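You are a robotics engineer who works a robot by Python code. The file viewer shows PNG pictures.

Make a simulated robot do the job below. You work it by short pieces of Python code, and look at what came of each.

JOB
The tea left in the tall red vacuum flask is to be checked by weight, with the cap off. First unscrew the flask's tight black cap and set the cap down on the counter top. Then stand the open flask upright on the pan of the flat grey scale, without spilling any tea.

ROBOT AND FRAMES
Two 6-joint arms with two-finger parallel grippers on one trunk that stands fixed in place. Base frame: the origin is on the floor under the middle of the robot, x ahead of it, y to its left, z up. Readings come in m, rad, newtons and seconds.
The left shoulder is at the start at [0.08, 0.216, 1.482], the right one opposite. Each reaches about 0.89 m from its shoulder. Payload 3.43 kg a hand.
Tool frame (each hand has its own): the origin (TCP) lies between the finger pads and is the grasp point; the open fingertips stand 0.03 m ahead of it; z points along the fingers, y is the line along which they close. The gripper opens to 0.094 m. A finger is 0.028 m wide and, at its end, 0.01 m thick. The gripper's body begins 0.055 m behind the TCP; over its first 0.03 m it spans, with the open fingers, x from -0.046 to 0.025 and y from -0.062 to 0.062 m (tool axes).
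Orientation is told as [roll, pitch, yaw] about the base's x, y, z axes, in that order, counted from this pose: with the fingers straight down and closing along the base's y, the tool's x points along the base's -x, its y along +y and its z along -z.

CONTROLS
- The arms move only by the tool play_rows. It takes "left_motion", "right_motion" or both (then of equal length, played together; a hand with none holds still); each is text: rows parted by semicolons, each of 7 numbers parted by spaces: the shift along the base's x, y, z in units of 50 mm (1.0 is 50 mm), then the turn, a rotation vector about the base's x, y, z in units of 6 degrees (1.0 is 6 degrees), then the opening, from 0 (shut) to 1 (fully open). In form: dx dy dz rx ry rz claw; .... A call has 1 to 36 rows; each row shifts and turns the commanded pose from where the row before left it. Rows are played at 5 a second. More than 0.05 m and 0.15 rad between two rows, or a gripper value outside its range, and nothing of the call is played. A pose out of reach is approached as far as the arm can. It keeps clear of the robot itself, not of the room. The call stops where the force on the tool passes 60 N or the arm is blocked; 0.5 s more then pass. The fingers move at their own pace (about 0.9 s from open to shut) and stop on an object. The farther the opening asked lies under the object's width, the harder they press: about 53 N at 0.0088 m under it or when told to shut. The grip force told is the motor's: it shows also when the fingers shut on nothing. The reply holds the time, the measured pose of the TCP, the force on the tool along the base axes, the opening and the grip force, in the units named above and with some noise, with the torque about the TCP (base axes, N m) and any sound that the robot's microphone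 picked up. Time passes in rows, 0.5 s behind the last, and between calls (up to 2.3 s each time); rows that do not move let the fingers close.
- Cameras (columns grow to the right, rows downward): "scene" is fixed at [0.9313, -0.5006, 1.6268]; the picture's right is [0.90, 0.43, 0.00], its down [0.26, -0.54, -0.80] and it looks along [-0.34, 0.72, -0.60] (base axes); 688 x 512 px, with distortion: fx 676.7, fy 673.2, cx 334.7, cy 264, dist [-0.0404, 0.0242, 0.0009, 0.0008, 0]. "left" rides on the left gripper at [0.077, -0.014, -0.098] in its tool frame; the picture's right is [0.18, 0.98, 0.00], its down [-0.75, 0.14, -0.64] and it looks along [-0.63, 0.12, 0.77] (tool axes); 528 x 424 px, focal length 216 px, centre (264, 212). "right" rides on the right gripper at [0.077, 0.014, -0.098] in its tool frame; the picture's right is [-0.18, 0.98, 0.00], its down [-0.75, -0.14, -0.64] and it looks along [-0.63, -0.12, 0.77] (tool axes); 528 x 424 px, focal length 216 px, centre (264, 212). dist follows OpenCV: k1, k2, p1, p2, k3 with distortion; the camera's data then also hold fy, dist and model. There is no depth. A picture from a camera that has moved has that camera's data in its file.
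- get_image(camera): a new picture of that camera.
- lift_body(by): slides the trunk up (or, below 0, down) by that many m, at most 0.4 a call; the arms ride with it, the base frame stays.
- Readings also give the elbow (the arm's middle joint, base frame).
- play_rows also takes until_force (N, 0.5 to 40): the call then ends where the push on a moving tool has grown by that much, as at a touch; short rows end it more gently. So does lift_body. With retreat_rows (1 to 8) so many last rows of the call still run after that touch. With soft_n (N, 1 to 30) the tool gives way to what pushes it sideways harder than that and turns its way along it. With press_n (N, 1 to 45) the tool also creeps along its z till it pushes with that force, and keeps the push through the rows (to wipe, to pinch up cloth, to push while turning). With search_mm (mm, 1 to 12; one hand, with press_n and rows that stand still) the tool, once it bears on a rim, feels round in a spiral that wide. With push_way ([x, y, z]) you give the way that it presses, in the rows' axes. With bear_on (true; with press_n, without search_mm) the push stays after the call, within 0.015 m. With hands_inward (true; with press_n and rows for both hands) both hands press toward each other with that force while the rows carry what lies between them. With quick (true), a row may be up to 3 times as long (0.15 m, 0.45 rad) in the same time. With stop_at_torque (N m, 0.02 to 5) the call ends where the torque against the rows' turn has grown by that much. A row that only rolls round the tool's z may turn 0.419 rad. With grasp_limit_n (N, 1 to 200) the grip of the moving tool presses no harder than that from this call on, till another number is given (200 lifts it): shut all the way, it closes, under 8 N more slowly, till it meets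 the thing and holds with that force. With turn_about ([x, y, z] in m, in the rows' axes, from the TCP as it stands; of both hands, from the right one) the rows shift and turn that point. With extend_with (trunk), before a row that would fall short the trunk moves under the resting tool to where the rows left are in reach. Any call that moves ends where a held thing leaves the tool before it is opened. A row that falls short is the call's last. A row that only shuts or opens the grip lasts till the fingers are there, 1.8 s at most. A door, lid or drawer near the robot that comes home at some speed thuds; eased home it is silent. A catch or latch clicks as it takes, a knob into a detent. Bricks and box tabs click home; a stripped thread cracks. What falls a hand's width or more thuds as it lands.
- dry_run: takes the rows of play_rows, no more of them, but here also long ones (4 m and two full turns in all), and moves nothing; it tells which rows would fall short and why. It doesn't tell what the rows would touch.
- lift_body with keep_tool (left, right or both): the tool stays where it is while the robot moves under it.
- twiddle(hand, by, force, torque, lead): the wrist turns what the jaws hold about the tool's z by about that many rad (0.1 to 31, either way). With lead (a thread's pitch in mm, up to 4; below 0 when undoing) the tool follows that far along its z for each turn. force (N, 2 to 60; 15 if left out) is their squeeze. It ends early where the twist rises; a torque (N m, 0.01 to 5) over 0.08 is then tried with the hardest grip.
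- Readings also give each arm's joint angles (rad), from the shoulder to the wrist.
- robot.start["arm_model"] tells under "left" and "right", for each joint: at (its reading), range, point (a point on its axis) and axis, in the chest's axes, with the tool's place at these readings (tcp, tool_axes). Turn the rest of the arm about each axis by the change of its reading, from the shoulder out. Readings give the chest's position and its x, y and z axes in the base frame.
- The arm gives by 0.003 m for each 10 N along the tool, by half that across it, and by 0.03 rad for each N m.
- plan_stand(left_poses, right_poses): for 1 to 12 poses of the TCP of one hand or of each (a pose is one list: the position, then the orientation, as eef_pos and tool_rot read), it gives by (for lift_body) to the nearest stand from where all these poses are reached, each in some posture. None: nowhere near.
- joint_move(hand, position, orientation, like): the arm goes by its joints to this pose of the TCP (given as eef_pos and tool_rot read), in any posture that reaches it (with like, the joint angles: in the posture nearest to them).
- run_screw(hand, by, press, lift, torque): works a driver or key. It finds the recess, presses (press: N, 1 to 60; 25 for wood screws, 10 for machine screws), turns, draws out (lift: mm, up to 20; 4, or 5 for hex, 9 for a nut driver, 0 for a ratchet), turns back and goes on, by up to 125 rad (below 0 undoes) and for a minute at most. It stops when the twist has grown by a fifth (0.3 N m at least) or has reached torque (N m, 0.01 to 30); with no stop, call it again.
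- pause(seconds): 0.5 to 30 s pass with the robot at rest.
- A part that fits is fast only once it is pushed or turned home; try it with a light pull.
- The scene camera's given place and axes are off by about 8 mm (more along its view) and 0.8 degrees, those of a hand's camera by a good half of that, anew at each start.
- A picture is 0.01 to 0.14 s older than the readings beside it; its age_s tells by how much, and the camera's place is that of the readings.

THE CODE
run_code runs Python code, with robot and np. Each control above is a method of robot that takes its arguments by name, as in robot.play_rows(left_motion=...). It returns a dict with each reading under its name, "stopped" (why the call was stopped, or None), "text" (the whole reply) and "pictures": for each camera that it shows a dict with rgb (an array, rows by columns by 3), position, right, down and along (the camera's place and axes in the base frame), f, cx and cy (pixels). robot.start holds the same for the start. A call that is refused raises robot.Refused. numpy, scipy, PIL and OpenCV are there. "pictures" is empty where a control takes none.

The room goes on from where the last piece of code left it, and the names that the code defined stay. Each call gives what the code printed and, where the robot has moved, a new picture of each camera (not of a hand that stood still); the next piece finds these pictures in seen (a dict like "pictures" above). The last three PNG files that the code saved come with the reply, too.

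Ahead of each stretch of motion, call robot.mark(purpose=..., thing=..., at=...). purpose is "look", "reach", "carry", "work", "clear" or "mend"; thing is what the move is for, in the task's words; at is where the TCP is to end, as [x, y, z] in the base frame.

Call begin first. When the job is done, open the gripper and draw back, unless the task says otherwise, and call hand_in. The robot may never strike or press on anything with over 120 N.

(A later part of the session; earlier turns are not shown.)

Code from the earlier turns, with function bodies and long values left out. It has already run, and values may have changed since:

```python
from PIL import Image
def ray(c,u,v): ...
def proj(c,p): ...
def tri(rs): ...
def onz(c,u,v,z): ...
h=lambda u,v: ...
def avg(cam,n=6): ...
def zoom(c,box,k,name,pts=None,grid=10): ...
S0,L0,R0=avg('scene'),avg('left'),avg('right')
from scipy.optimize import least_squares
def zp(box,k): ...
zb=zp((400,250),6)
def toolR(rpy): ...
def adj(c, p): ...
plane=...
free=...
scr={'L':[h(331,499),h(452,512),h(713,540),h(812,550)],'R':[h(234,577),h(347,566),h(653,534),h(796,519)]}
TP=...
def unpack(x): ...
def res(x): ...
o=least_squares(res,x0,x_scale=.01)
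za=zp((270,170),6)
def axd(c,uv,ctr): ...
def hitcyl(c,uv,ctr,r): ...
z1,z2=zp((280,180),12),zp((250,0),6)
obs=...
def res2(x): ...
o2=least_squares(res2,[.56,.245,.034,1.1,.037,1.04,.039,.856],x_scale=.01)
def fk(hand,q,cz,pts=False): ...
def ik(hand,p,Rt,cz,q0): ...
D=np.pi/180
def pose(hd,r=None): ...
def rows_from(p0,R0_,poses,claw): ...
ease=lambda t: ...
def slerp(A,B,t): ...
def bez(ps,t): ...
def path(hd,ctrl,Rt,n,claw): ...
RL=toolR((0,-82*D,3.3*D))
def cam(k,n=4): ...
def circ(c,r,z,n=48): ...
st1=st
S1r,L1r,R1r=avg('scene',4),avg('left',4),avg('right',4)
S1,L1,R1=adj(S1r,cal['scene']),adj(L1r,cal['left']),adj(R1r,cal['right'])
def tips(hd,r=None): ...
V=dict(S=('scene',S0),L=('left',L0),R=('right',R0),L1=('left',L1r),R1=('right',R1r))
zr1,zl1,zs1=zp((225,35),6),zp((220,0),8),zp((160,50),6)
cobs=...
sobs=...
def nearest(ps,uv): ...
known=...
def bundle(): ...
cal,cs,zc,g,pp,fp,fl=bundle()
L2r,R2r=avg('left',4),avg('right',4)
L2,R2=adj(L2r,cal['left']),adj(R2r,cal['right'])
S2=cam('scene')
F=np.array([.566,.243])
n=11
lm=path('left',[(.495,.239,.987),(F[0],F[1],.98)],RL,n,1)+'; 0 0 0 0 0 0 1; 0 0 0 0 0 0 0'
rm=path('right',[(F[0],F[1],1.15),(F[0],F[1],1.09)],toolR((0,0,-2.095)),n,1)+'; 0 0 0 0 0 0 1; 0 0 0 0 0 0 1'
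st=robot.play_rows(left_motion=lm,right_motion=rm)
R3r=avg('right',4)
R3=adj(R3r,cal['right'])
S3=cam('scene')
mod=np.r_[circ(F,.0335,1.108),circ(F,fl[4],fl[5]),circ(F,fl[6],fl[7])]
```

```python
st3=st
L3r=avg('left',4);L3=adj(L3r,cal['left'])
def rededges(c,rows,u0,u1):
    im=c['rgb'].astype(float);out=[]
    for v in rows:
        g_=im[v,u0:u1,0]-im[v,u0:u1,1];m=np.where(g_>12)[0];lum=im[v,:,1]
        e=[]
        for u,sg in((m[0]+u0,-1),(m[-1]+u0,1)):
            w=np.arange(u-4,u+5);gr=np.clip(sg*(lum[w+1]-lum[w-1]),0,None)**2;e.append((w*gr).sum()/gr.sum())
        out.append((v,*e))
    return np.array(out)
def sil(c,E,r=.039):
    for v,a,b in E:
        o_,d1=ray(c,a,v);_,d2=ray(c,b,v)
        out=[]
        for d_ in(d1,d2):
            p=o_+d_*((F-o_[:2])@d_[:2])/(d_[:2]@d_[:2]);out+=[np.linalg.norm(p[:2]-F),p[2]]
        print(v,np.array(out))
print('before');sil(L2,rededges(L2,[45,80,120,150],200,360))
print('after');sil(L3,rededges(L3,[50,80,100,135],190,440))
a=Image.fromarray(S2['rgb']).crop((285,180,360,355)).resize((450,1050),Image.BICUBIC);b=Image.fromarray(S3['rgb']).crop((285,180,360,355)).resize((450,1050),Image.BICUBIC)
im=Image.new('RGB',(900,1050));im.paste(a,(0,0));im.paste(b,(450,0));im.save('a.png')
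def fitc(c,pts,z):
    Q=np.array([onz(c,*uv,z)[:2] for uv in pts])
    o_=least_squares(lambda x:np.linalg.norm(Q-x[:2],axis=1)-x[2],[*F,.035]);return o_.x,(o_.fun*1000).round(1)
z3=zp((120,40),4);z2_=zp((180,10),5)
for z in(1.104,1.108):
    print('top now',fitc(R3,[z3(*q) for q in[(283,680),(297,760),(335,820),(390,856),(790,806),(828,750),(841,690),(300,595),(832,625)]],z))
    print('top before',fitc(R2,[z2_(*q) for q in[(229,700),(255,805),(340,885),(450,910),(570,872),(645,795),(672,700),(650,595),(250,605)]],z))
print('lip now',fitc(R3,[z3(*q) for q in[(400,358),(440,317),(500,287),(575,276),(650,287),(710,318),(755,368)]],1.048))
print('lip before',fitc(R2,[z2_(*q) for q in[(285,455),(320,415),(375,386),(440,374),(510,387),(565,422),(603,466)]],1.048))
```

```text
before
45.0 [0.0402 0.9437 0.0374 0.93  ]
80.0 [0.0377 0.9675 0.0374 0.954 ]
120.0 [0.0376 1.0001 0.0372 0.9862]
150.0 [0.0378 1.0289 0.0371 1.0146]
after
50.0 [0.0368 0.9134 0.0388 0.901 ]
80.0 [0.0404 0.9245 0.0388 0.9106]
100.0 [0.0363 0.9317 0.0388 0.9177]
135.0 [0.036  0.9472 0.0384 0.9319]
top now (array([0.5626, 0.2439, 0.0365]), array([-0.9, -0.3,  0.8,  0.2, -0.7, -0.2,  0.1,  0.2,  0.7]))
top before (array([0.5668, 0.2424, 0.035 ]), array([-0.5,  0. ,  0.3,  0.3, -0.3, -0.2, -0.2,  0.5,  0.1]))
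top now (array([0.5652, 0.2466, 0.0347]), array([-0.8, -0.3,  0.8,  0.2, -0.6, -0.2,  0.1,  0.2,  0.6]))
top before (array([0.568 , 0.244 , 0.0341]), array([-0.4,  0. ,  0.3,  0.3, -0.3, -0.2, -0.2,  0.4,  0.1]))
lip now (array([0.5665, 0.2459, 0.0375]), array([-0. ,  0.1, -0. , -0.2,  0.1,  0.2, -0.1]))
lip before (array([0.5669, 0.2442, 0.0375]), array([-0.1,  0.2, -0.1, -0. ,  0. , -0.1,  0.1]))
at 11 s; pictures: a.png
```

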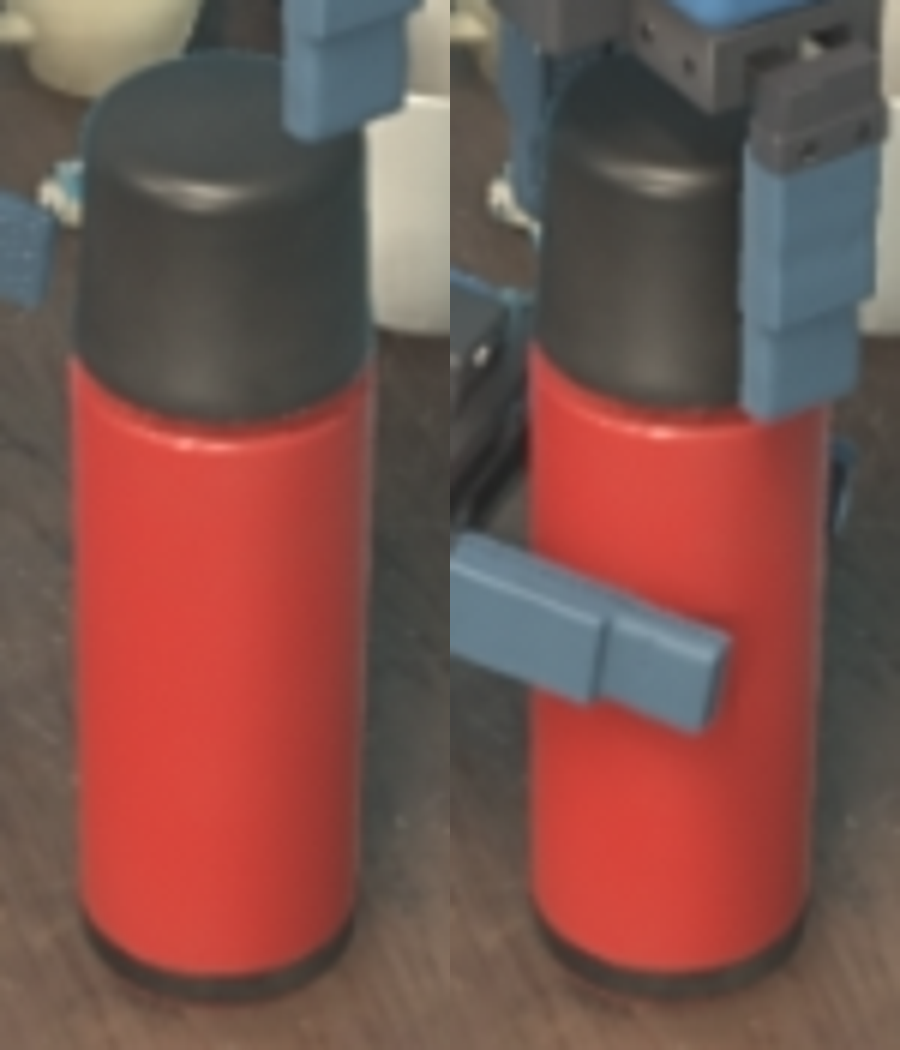

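```python
def row(d=(0,0,0),rv=(0,0,0),c=0): return ' '.join('%.4f'%v for v in np.r_[np.array(d)/.05,np.array(rv)/(6*D),c])
def brief(r):
    print('t',r['time_s'],'stopped',r['stopped'])
    for hd in('left','right'):
        print(' ',hd,r[hd+'_eef_pos'],r[hd+'_tool_rot'],'F',r.get(hd+'_mean force',r[hd+'_wrist_force']),'T',r[hd+'_wrist_torque'],'w',r[hd+'_width'],r[hd+'_grasp_force'],'q7',r[hd+'_joint angles'][-1])
    print([l for l in r['text'].split('\n') if not l.startswith(('left_','right_','chest','trunk','time'))])
robot.mark(purpose='reach',thing='black cap',at=[.566,.2415,1.09])
lm='; '.join([row((0,-.0022,-.0005)),row(),row(),row(),row()])
rm='; '.join([row((.0003,-.001,0),c=.9),row(c=.88),row(),row(),row()])
st=robot.play_rows(left_motion=lm,right_motion=rm);brief(st)
S4=cam('scene')
def cmp(A,B,box=(285,180,360,355),k=6,name='a.png'):
    w,hh=(box[2]-box[0])*k,(box[3]-box[1])*k;im=Image.new('RGB',(2*w,hh))
    for i,c in enumerate((A,B)): im.paste(Image.fromarray(c['rgb']).crop(box).resize((w,hh),Image.BICUBIC),(i*w,0))
    im.save(name)
cmp(S2,S4)
```

```text
t 12.6 stopped None
  left [0.5657, 0.2414, 0.9796] [0.063, -1.432, -0.006] F [1.18, -0.81, 2.88] T [0.27, -0.01, -0.02] w 0.0776 52.3 q7 0.007
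  right [0.5659, 0.2414, 1.0892] [-0.006, 0.001, -2.097] F [-0.84, 0.28, 0.63] T [0.05, -0.01, 0.02] w 0.0733 52.3 q7 2.854
["left joints allow a turn about the tool's z of: [2.967, -2.967]", "right joints allow a turn about the tool's z of: [0.0, -5.76]"]
at 13 s; pictures: scene, right, left, a.png
```

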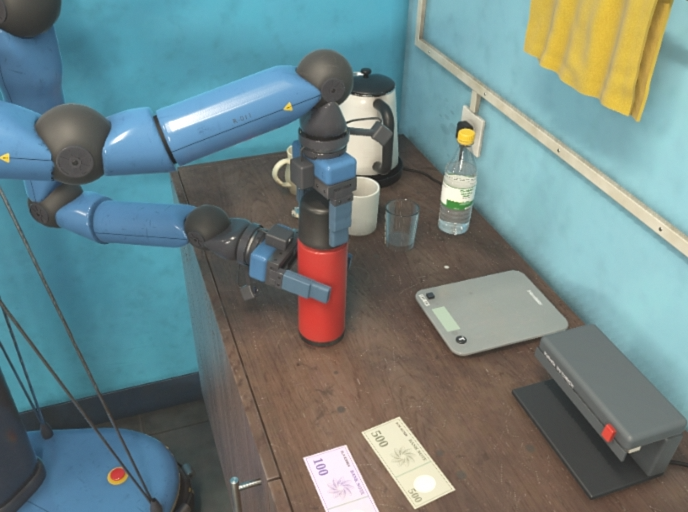

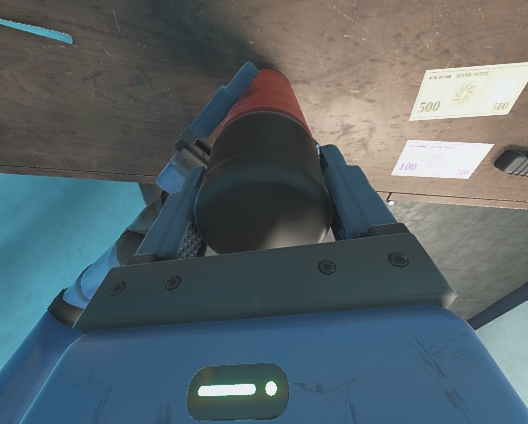

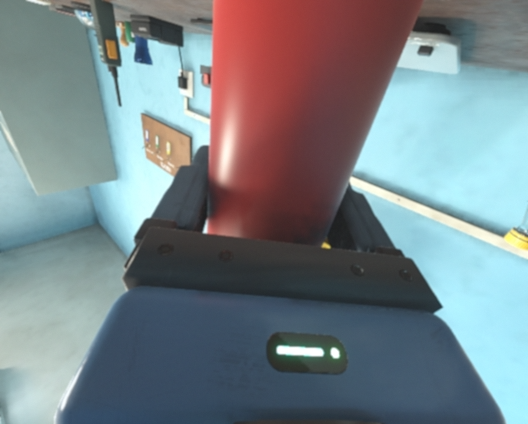

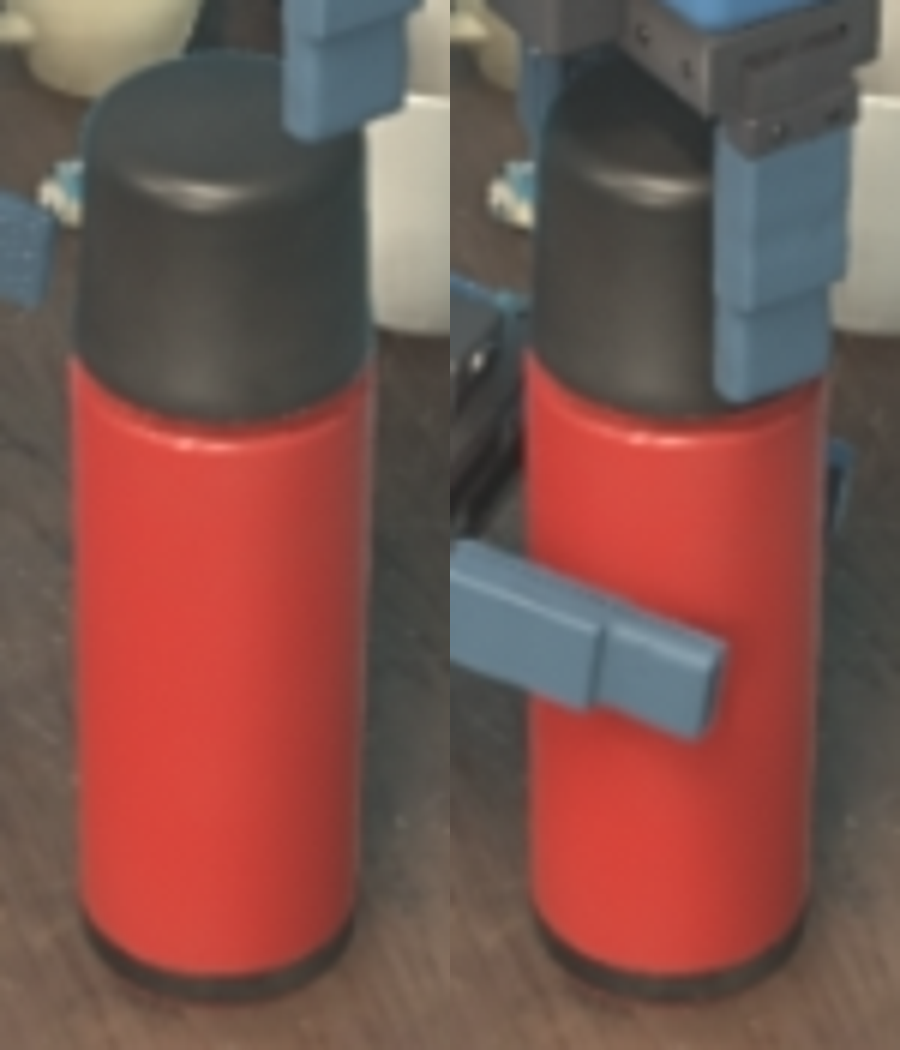

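```python
robot.mark(purpose='work',thing='unscrew the black cap',at=[.566,.2414,1.092])
def turn(steps,lead): return '; '.join(row((0,0,lead*a/(2*np.pi)),(0,0,a)) for a in steps)
st=robot.play_rows(right_motion=turn([.05,.08,.1,.14,.2,.25,.25,.25,.2],.003),stop_at_torque=3.5);brief(st)
```

```text
t 14.9 stopped None
  left [0.5656, 0.2418, 0.9799] [0.039, -1.436, 0.017] F [-0.9, 3.7, 2.2] T [0.21, -0.07, -0.04] w 0.0765 45.5 q7 -0.002
  right [0.5661, 0.2424, 1.0909] [-0.003, 0.009, -0.58] F [0.5, 2.1, 1.5] T [0.18, 0.22, -0.01] w 0.0733 52.5 q7 1.337
["right joints allow a turn about the tool's z of: [1.571, -4.189]"]
at 15 s; pictures: scene, right
```

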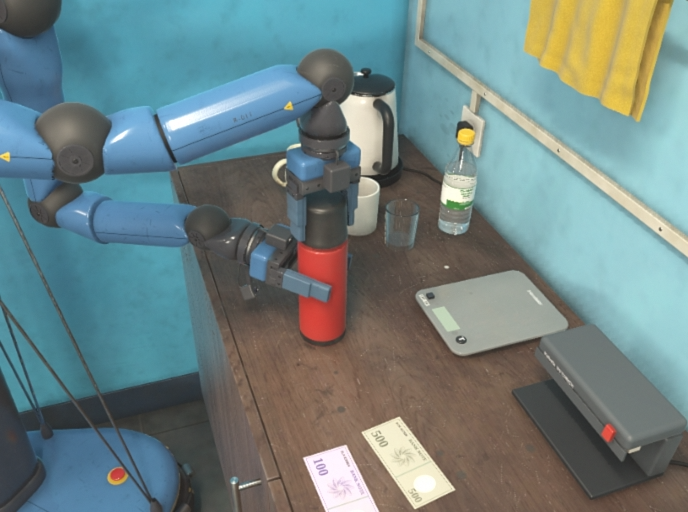

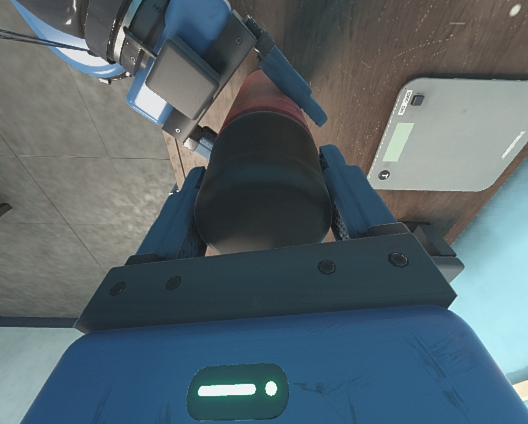

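```python
R5r=avg('right',4);S5=cam('scene')
st=robot.play_rows(right_motion=turn([.2,.33,.36,.36,.36,.33,.2],.0035),stop_at_torque=2.0);brief(st)
S6=cam('scene');cmp(S5,S6)
```

```text
t 16.7 stopped None
  left [0.566, 0.2418, 0.9799] [0.037, -1.432, 0.021] F [2.0, 0.3, 2.5] T [0.25, -0.02, 0.08] w 0.0765 45.4 q7 0.012
  right [0.5668, 0.2446, 1.0929] [-0.008, 0.003, 1.564] F [-0.9, 1.6, 1.8] T [0.02, -0.01, -0.05] w 0.0733 52.2 q7 -0.808
["right joints allow a turn about the tool's z of: [3.665, -2.094]"]
at 17 s; pictures: scene, right, a.png
```

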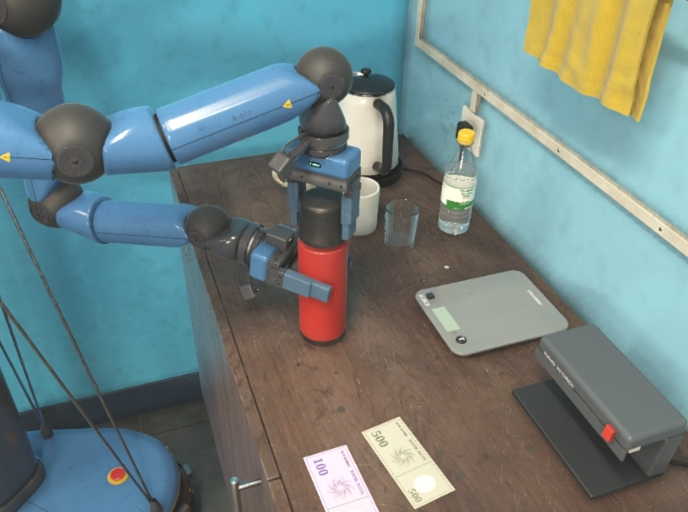

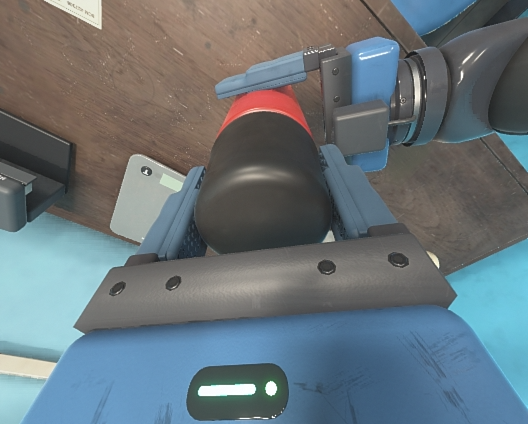

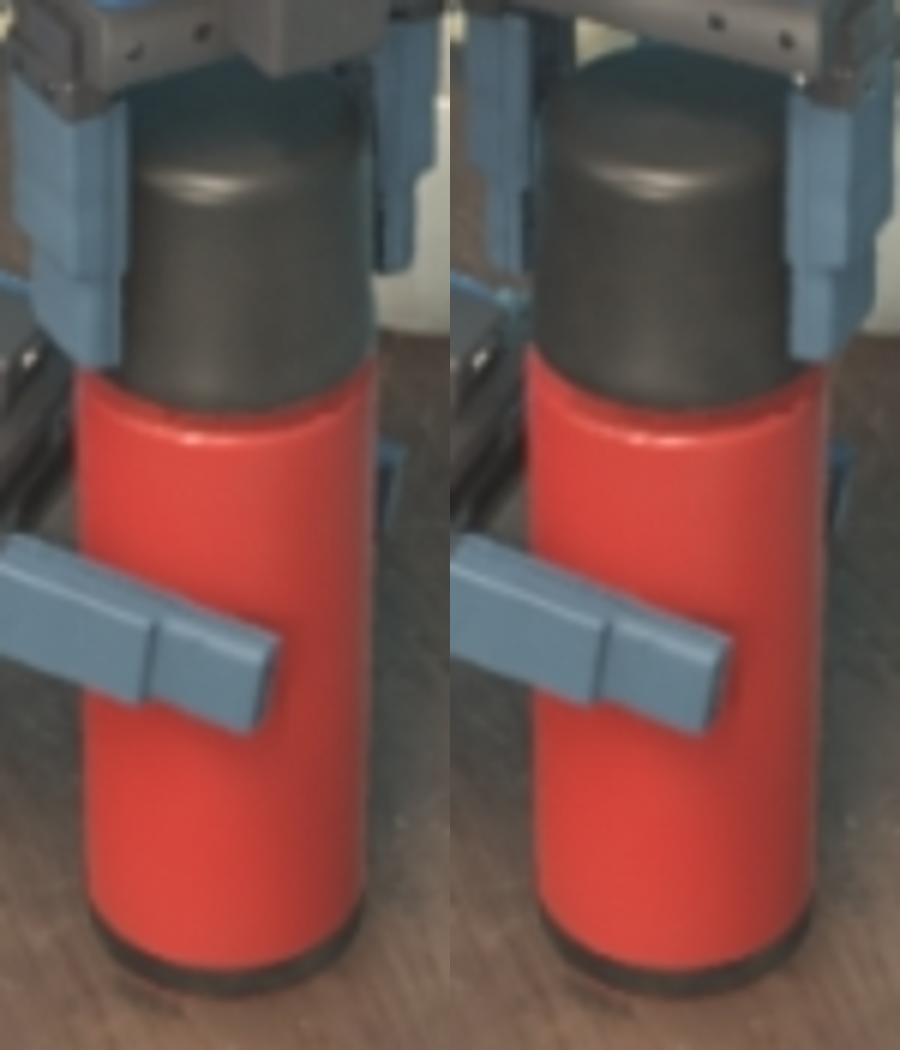

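```python
st=robot.play_rows(right_motion=turn([.2,.33,.36,.36,.34,.28,.17],.005),stop_at_torque=2.0);brief(st)
S7=cam('scene');cmp(S6,S7)
```

```text
t 18.5 stopped None
  left [0.566, 0.2423, 0.9798] [-0.001, -1.43, 0.06] F [0.5, 3.4, 1.1] T [0.11, 0.03, 0.12] w 0.0765 45.0 q7 0.016
  right [0.5653, 0.2429, 1.0929] [-0.007, 0.008, -2.683] F [-1.5, 0.8, 1.8] T [0.33, -0.09, -0.04] w 0.0733 52.4 q7 -2.843
["right joints allow a turn about the tool's z of: [5.76, -0.175]"]
at 18 s; pictures: scene, right, a.png
```

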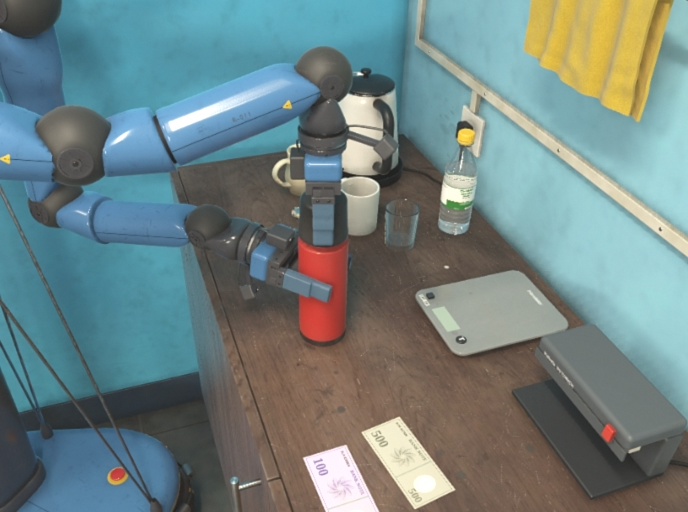

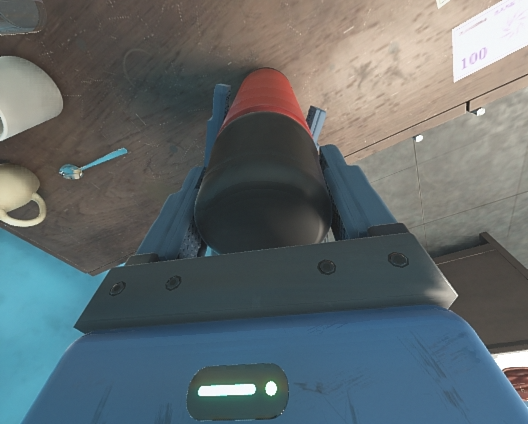

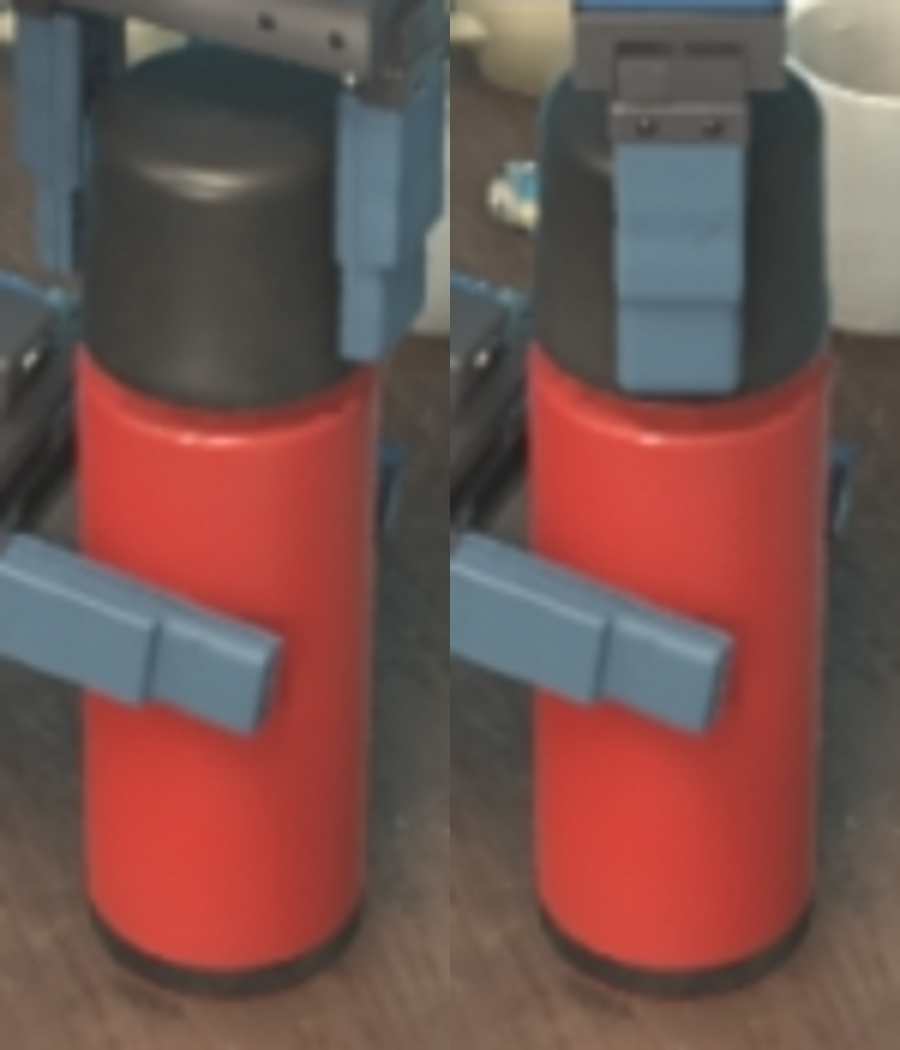

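```python
robot.mark(purpose='work',thing='lift the black cap off its thread',at=[.566,.243,1.108])
st=robot.play_rows(right_motion='; '.join(row((0,0,d)) for d in[.0012,.0012,.0012,.0015,.0015,.002,.003,.004]),until_force=7);brief(st)
S8=cam('scene');cmp(S7,S8)
```

```text
t 19.9 stopped stopped in row 5 (right hand): the force on the tool changed by as much as was asked; the commanded pose now lies on the row's line, as far along as the tool got
  left [0.5664, 0.2424, 0.9793] [-0.009, -1.428, 0.066] F [1.2, -1.9, 0.3] T [0.0, -0.06, 0.03] w 0.0765 45.2 q7 0.009
  right [0.5654, 0.2428, 1.0931] [-0.007, 0.006, -2.686] F [-0.8, -0.6, -1.8] T [0.05, -0.04, -0.04] w 0.0733 52.3 q7 -2.84
["right joints allow a turn about the tool's z of: [5.76, -0.175]", "stopped in row 5 (right hand): the force on the tool changed by as much as was asked; the commanded pose now lies on the row's line, as far along as the tool got"]
at 20 s; pictures: scene, a.png
```

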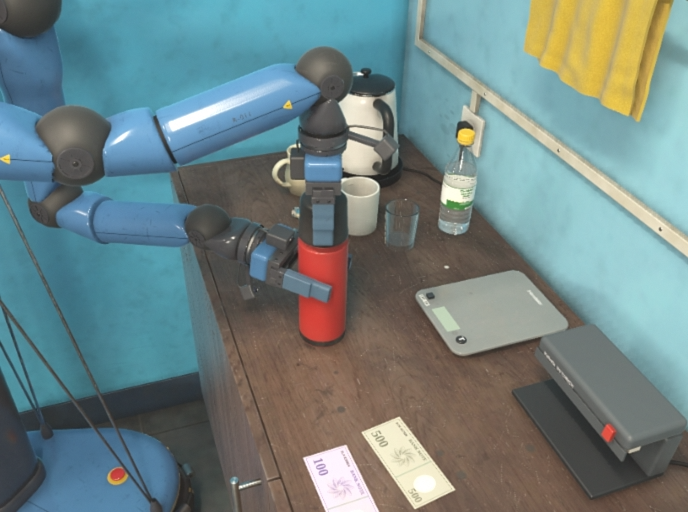

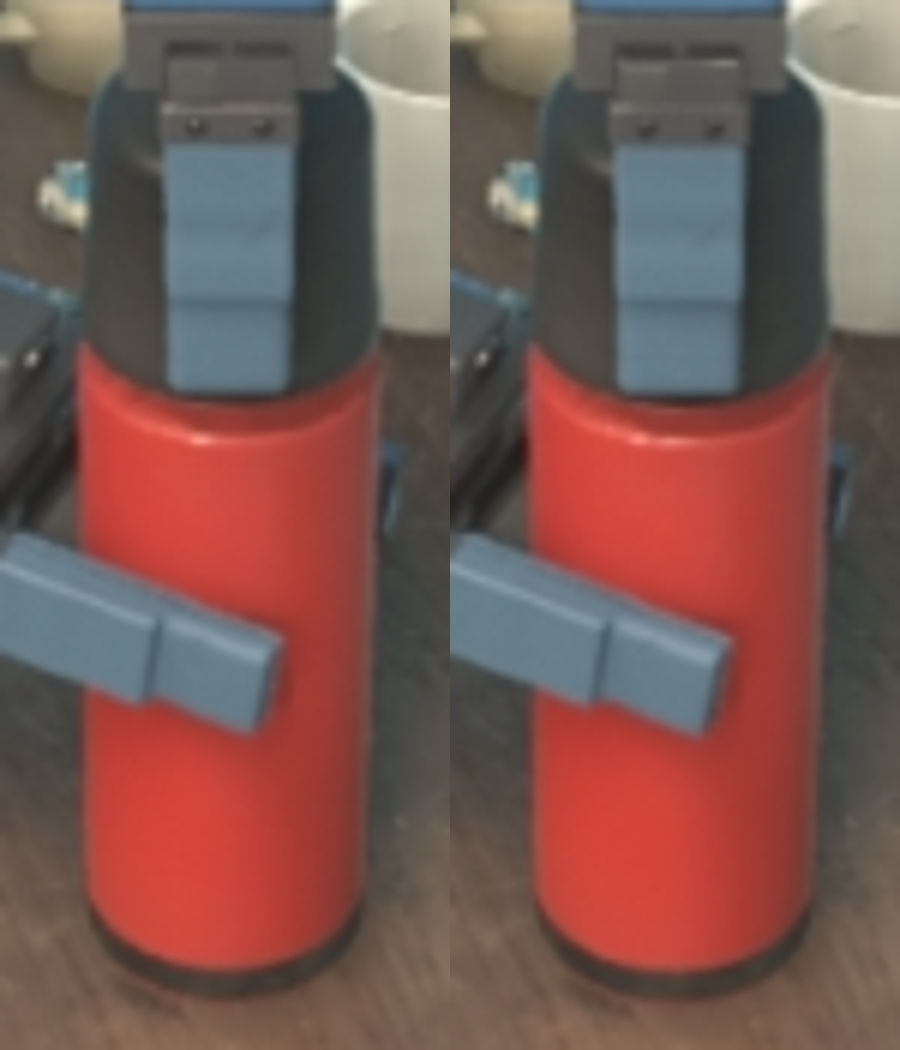

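```python
robot.mark(purpose='work',thing='unscrew the black cap (new grip)',at=[.566,.2425,1.096])
back=[.2,.36]+[.41]*11+[.36,.22]
rm='; '.join([row(c=.97)]+[row((.0004/15,-.0004/15,0),(0,0,-a),.97) for a in back]+[row(c=.97),row(c=0)])
st=robot.play_rows(right_motion=rm);brief(st)
if st['stopped'] is None and .07<st['right_width']<.076 and np.linalg.norm(st['right_wrist_force'])<10:
    st=robot.play_rows(right_motion=turn([.18,.3,.36,.36,.36,.36,.36,.36,.36,.3,.2],.006),stop_at_torque=2.0);brief(st)
S9=cam('scene');cmp(S8,S9)
```

```text
t 25.3 stopped None
  left [0.5662, 0.2423, 0.9793] [-0.001, -1.43, 0.058] F [-0.29, -0.08, -0.07] T [0.05, 0.0, 0.01] w 0.0765 45.8 q7 0.003
  right [0.5659, 0.2416, 1.0934] [-0.002, 0.0, -2.048] F [-0.18, -0.26, 0.09] T [-0.06, 0.2, 0.03] w 0.0732 52.1 q7 2.805
["right joints allow a turn about the tool's z of: [0.175, -5.76]"]
t 28.6 stopped None
  left [0.5665, 0.2424, 0.9793] [0.011, -1.431, 0.047] F [-0.9, -2.2, -0.2] T [0.17, -0.14, 0.05] w 0.0765 45.2 q7 0.005
  right [0.5654, 0.243, 1.0978] [-0.003, -0.002, 1.453] F [0.8, 2.2, 0.7] T [0.13, -0.09, -0.04] w 0.0732 52.5 q7 -0.696
["right joints allow a turn about the tool's z of: [3.665, -2.269]"]
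at 29 s; pictures: scene, right, a.png
```

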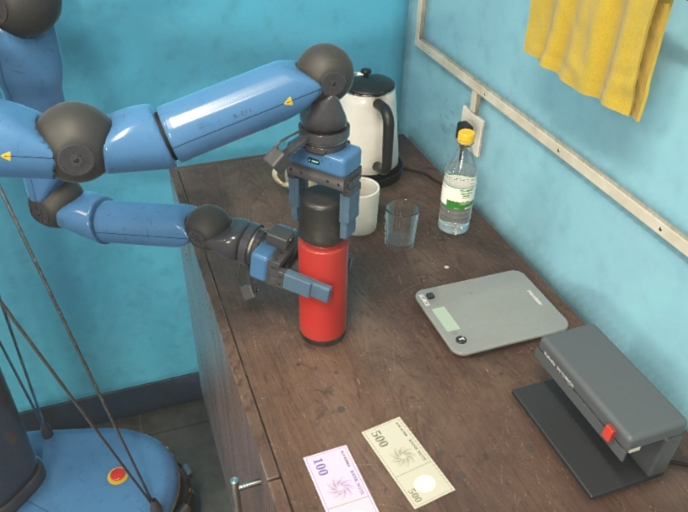

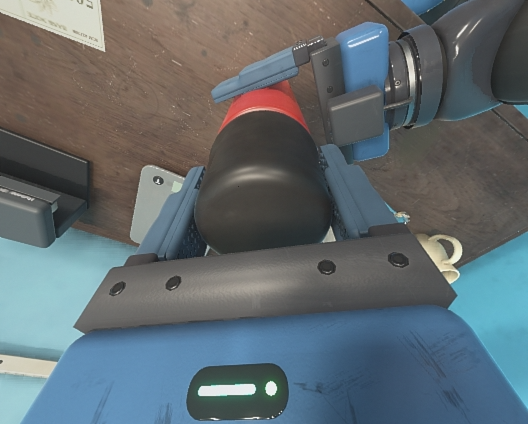

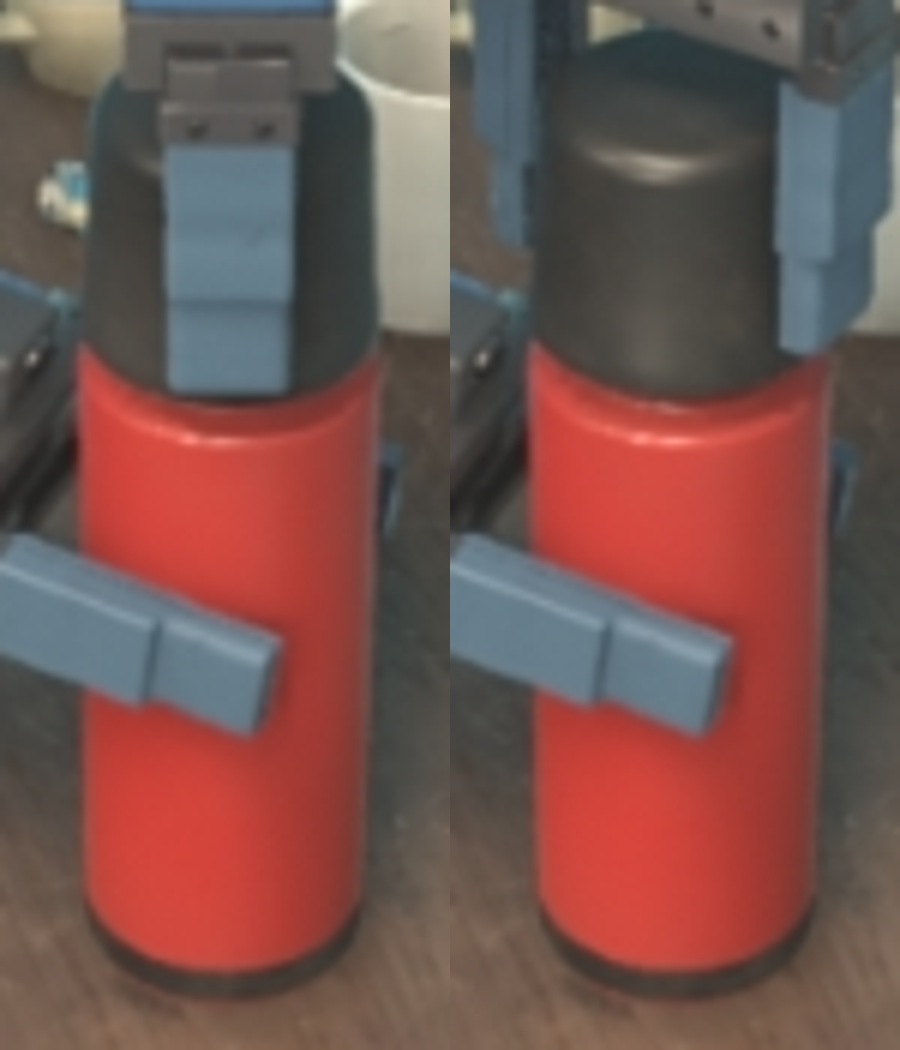

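```python
robot.mark(purpose='carry',thing='black cap',at=[.566,.243,1.17])
st=robot.play_rows(right_motion='; '.join(row((0,0,d)) for d in[.0015,.0015,.002,.003,.004]+[.005]*12),until_force=7);brief(st)
S10=cam('scene');cmp(S9,S10,box=(275,130,370,355),k=5)
```

```text
t 32.4 stopped None
  left [0.5666, 0.2426, 0.9792] [0.001, -1.431, 0.057] F [1.0, 1.6, -1.0] T [0.09, -0.01, 0.02] w 0.0765 44.6 q7 0.003
  right [0.5656, 0.242, 1.1702] [-0.001, 0.0, 1.453] F [-0.4, 0.1, -0.9] T [0.01, -0.01, -0.02] w 0.0731 52.6 q7 -0.698
["right joints allow a turn about the tool's z of: [3.665, -2.269]"]
at 32 s; pictures: scene, right, a.png
```

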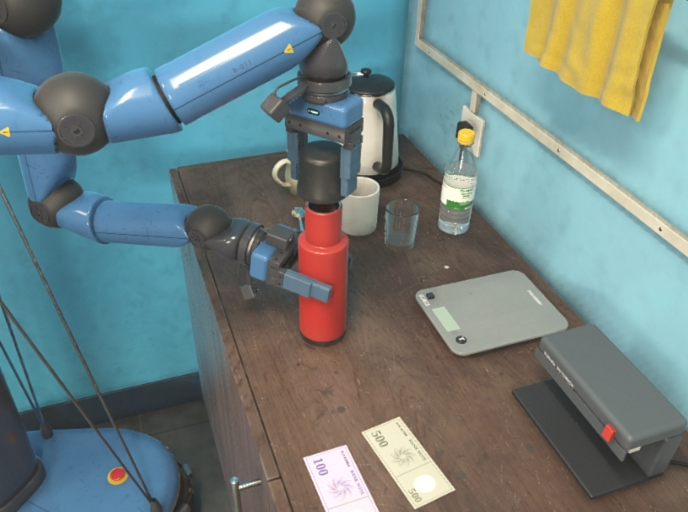

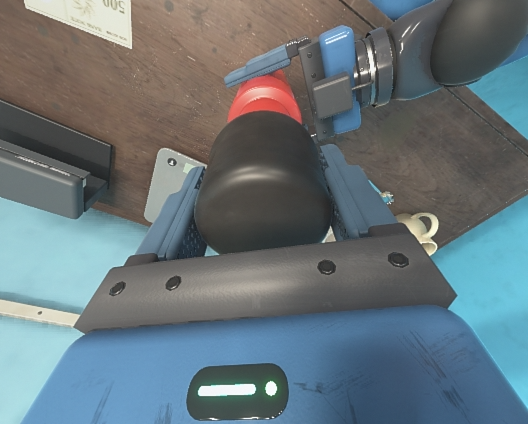

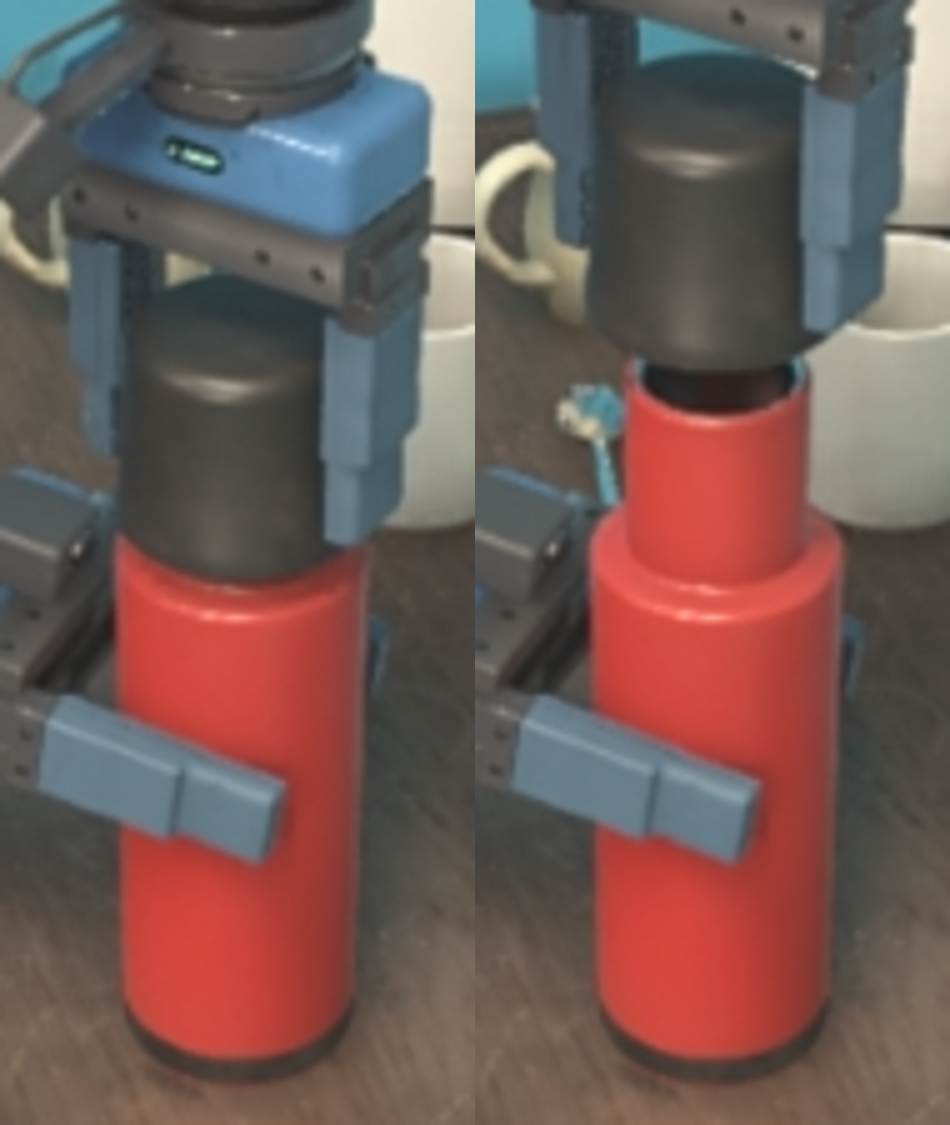

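```python
CP=np.array([.617,.103])
ctrl=[(.62,.165,1.178),(.655,.085,1.17),(*CP,1.02),(*CP,.904)]
p0,A=pose('right');q=st['right_joint angles'];Rt=toolR((0,0,1.453));ok=True
for t in np.linspace(0,1,11):
    p=bez([p0]+ctrl,t);q,e=ik('right',p,Rt,1.341,q);dd=np.linalg.norm(p[:2]-F);print(p,round(dd,3),q[3],q[5],e)
    if p[2]-.044<1.117 and dd<.1: ok=False
rm=path('right',ctrl,Rt,16,0)
t=robot.dry_run(right_motion=rm+'; '+row((0,0,-.02)))['text'];print(t,ok)
if ok and 'would fall short' not in t:
    robot.mark(purpose='carry',thing='black cap',at=[*CP,.89])
    st=robot.play_rows(right_motion=rm);brief(st)
    if st['stopped'] is None:
        st=robot.play_rows(right_motion='; '.join([row((0,0,-.003))]*2+[row((0,0,-.002))]*9),until_force=3);brief(st)
```

```text
[0.5656 0.242  1.1702] 0.001 0.651 -1.968 0.0
[0.586  0.2114 1.1719] 0.037 0.715 -2.006 0.0
[0.603  0.1826 1.1691] 0.071 0.724 -2.007 0.0039
[0.6159 0.1571 1.1598] 0.099 0.75 -2.007 0.0065
[0.6245 0.1362 1.1429] 0.122 0.801 -2.007 0.0069
[0.6288 0.1204 1.1179] 0.138 0.875 -2.007 0.004
[0.6293 0.1099 1.0849] 0.147 0.936 -1.99 0.0
[0.6269 0.1041 1.045 ] 0.152 0.941 -1.93 0.0
[0.6228 0.102  0.9998] 0.152 0.91 -1.843 0.0
[0.6189 0.1024 0.9518] 0.15 0.83 -1.727 0.0
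[0.617 0.103 0.904] 0.149 0.676 -1.575 0.0
right hand would fall short: row 5, 6 (row 5: joint 5 at its end (1 is at the shoulder); short by 0.025 m and 0.0 rad; another posture of the arm reaches the last pose; with extend_with the robot looks for a place from which the rows are in reach) False
at 32 s; pictures: scene
```

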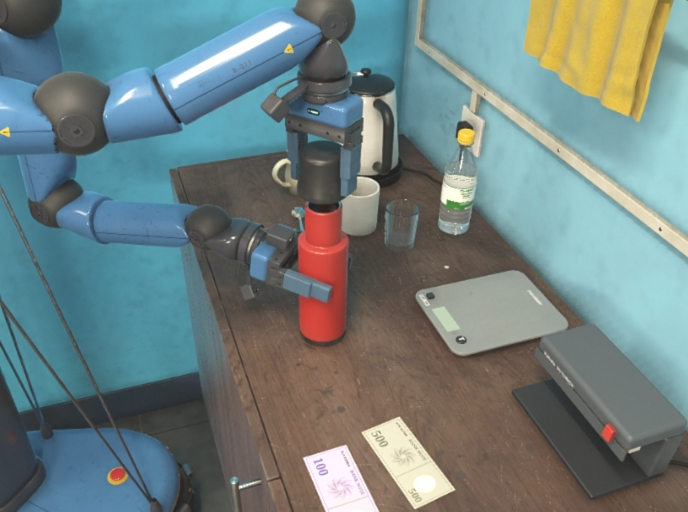

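```python
ctrl=[(.632,.175,1.178),(.685,.095,1.175),(*CP,1.02),(*CP,.904)]
q=st['right_joint angles'];ok=True
for t in np.linspace(0,1,11):
    p=bez([p0]+ctrl,t);q,e=ik('right',p,Rt,1.341,q);dd=np.linalg.norm(p[:2]-F);print(p,round(dd,3),q[3],q[5],e)
    if p[2]-.044<1.117 and dd<.095: ok=False
rm=path('right',ctrl,Rt,16,0)
t=robot.dry_run(right_motion=rm+'; '+row((0,0,-.02)))['text'];print(t,ok)
if ok and 'would fall short' not in t:
    robot.mark(purpose='carry',thing='black cap',at=[*CP,.89])
    st=robot.play_rows(right_motion=rm);brief(st)
    if st['stopped'] is None:
        st=robot.play_rows(right_motion='; '.join([row((0,0,-.003))]*2+[row((0,0,-.002))]*9),until_force=3);brief(st)
```

```text
[0.5656 0.242  1.1702] 0.001 0.651 -1.968 0.0
[0.591  0.2148 1.1721] 0.038 0.638 -1.964 0.0
[0.6125 0.1882 1.1699] 0.072 0.636 -1.96 0.0
[0.6288 0.1639 1.1612] 0.101 0.656 -1.958 0.0
[0.639  0.1431 1.1447] 0.124 0.7 -1.957 0.0
[0.643  0.1267 1.1198] 0.14 0.76 -1.951 0.0
[0.6415 0.1149 1.0866] 0.149 0.819 -1.932 0.0
[0.6357 0.1075 1.0463] 0.152 0.861 -1.891 0.0
[0.6277 0.1038 1.0006] 0.152 0.867 -1.823 0.0
[0.6204 0.1029 0.952 ] 0.15 0.816 -1.72 0.0
[0.617 0.103 0.904] 0.149 0.676 -1.575 0.0
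every row is in reach True
t 36.0 stopped None
  left [0.5665, 0.2425, 0.9792] [0.001, -1.431, 0.058] F [0.3, -0.2, 0.6] T [0.07, -0.06, -0.06] w 0.0765 45.9 q7 0.003
  right [0.6178, 0.1011, 0.9018] [-0.001, 0.0, 1.453] F [0.1, 0.4, -0.1] T [0.01, 0.0, 0.03] w 0.0731 51.7 q7 -0.916
["right joints allow a turn about the tool's z of: [3.84, -2.094]"]
t 38.0 stopped stopped in row 7 (right hand): the force on the tool changed by as much as was asked; the commanded pose now lies on the row's line, as far along as the tool got
  left [0.5664, 0.2425, 0.9792] [0.001, -1.431, 0.058] F [-0.2, 0.3, 0.9] T [0.07, -0.04, -0.05] w 0.0765 45.4 q7 0.003
  right [0.6184, 0.1037, 0.8911] [-0.001, 0.0, 1.453] F [0.2, 0.0, -1.3] T [-0.04, -0.01, 0.0] w 0.0731 52.6 q7 -0.916
["right joints allow a turn about the tool's z of: [3.84, -2.094]", "stopped in row 7 (right hand): the force on the tool changed by as much as was asked; the commanded pose now lies on the row's line, as far along as the tool got"]
at 38 s; pictures: scene, right
```

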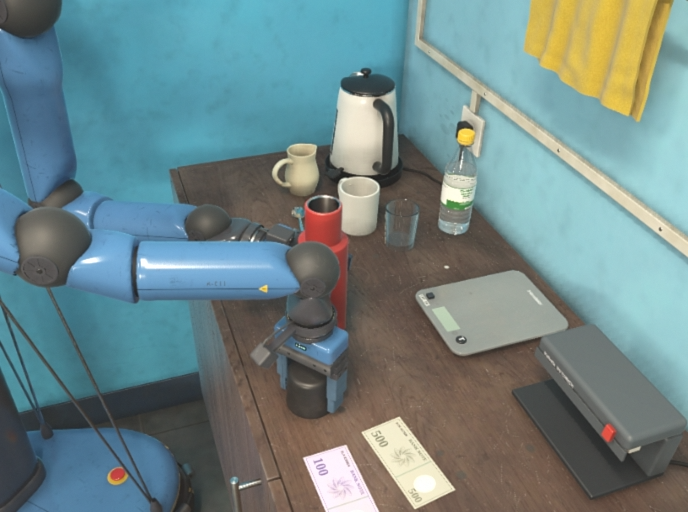

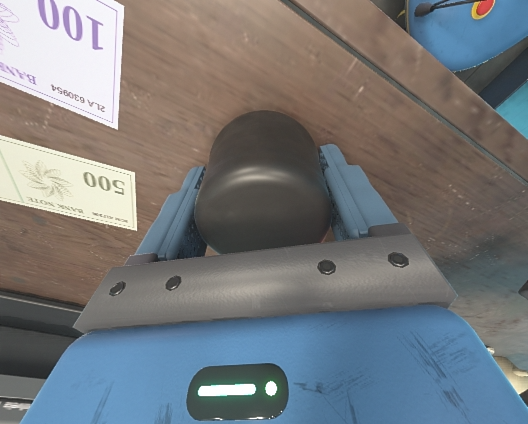

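```python
p0,A=pose('right')
rm=row(c=1)+'; '+path('right',[(p0[0],p0[1],.98),(p0[0],p0[1],1.03),(.68,-.06,1.04)],None,11,1)
t=robot.dry_run(right_motion=rm)['text'];print(t)
if 'would fall short' not in t:
    robot.mark(purpose='clear',thing='black cap',at=[.68,-.06,1.04])
    st=robot.play_rows(right_motion=rm);brief(st)
S11=cam('scene');R5=adj(R5r,cal['right'])
cor=np.array([onz(S11,*zb(*q),.864) for q in[(75,245),(710,112),(1040,465),(335,648)]]);print(cor,cor.mean(0))
ax=(cor[1]+cor[2]-cor[0]-cor[3]);Ln=np.linalg.norm(ax)/2;ax/=2*Ln;print(ax,Ln,[(p-cor.mean(0))@ax for p in fp])
T=cor.mean(0)+.017*ax;print(T)
zoom(S11,(400,250,590,370),6,'a.png',proj(S11,np.r_[circ(T,.039,.864),cor]))
zoom(R5,(350,50,528,220),6,'b.png',proj(R5,np.r_[circ(T,.039,.864),cor,fp]))
```

```text
every row is in reach
t 41.3 stopped None
  left [0.5664, 0.2424, 0.9792] [-0.001, -1.431, 0.058] F [0.6, 2.1, -0.6] T [0.06, -0.04, 0.04] w 0.0765 45.4 q7 0.005
  right [0.679, -0.0621, 1.04] [0.0, 0.002, 1.452] F [0.0, 0.3, -0.4] T [-0.01, -0.03, -0.01] w 0.094 0.1 q7 -1.201
["right joints allow a turn about the tool's z of: [4.189, -1.745]"]
[[0.6692 0.3974 0.864 ]
 [0.8241 0.5492 0.864 ]
 [0.9466 0.4279 0.864 ]
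 [0.7899 0.2692 0.864 ]] [0.8075 0.4109 0.864 ]
[0.7084 0.7058 0.    ] 0.21990311868828805 [np.float64(-0.08448103294942295), np.float64(-0.08540433308754238), np.float64(-0.056131667706254516), np.float64(-0.09722230023913435), np.float64(-0.07161907460847994), np.float64(-0.07159220487358425), np.float64(-0.0967412971516577)]
[0.8195 0.4229 0.864 ]
at 41 s; pictures: scene, right, a.png, b.png
```

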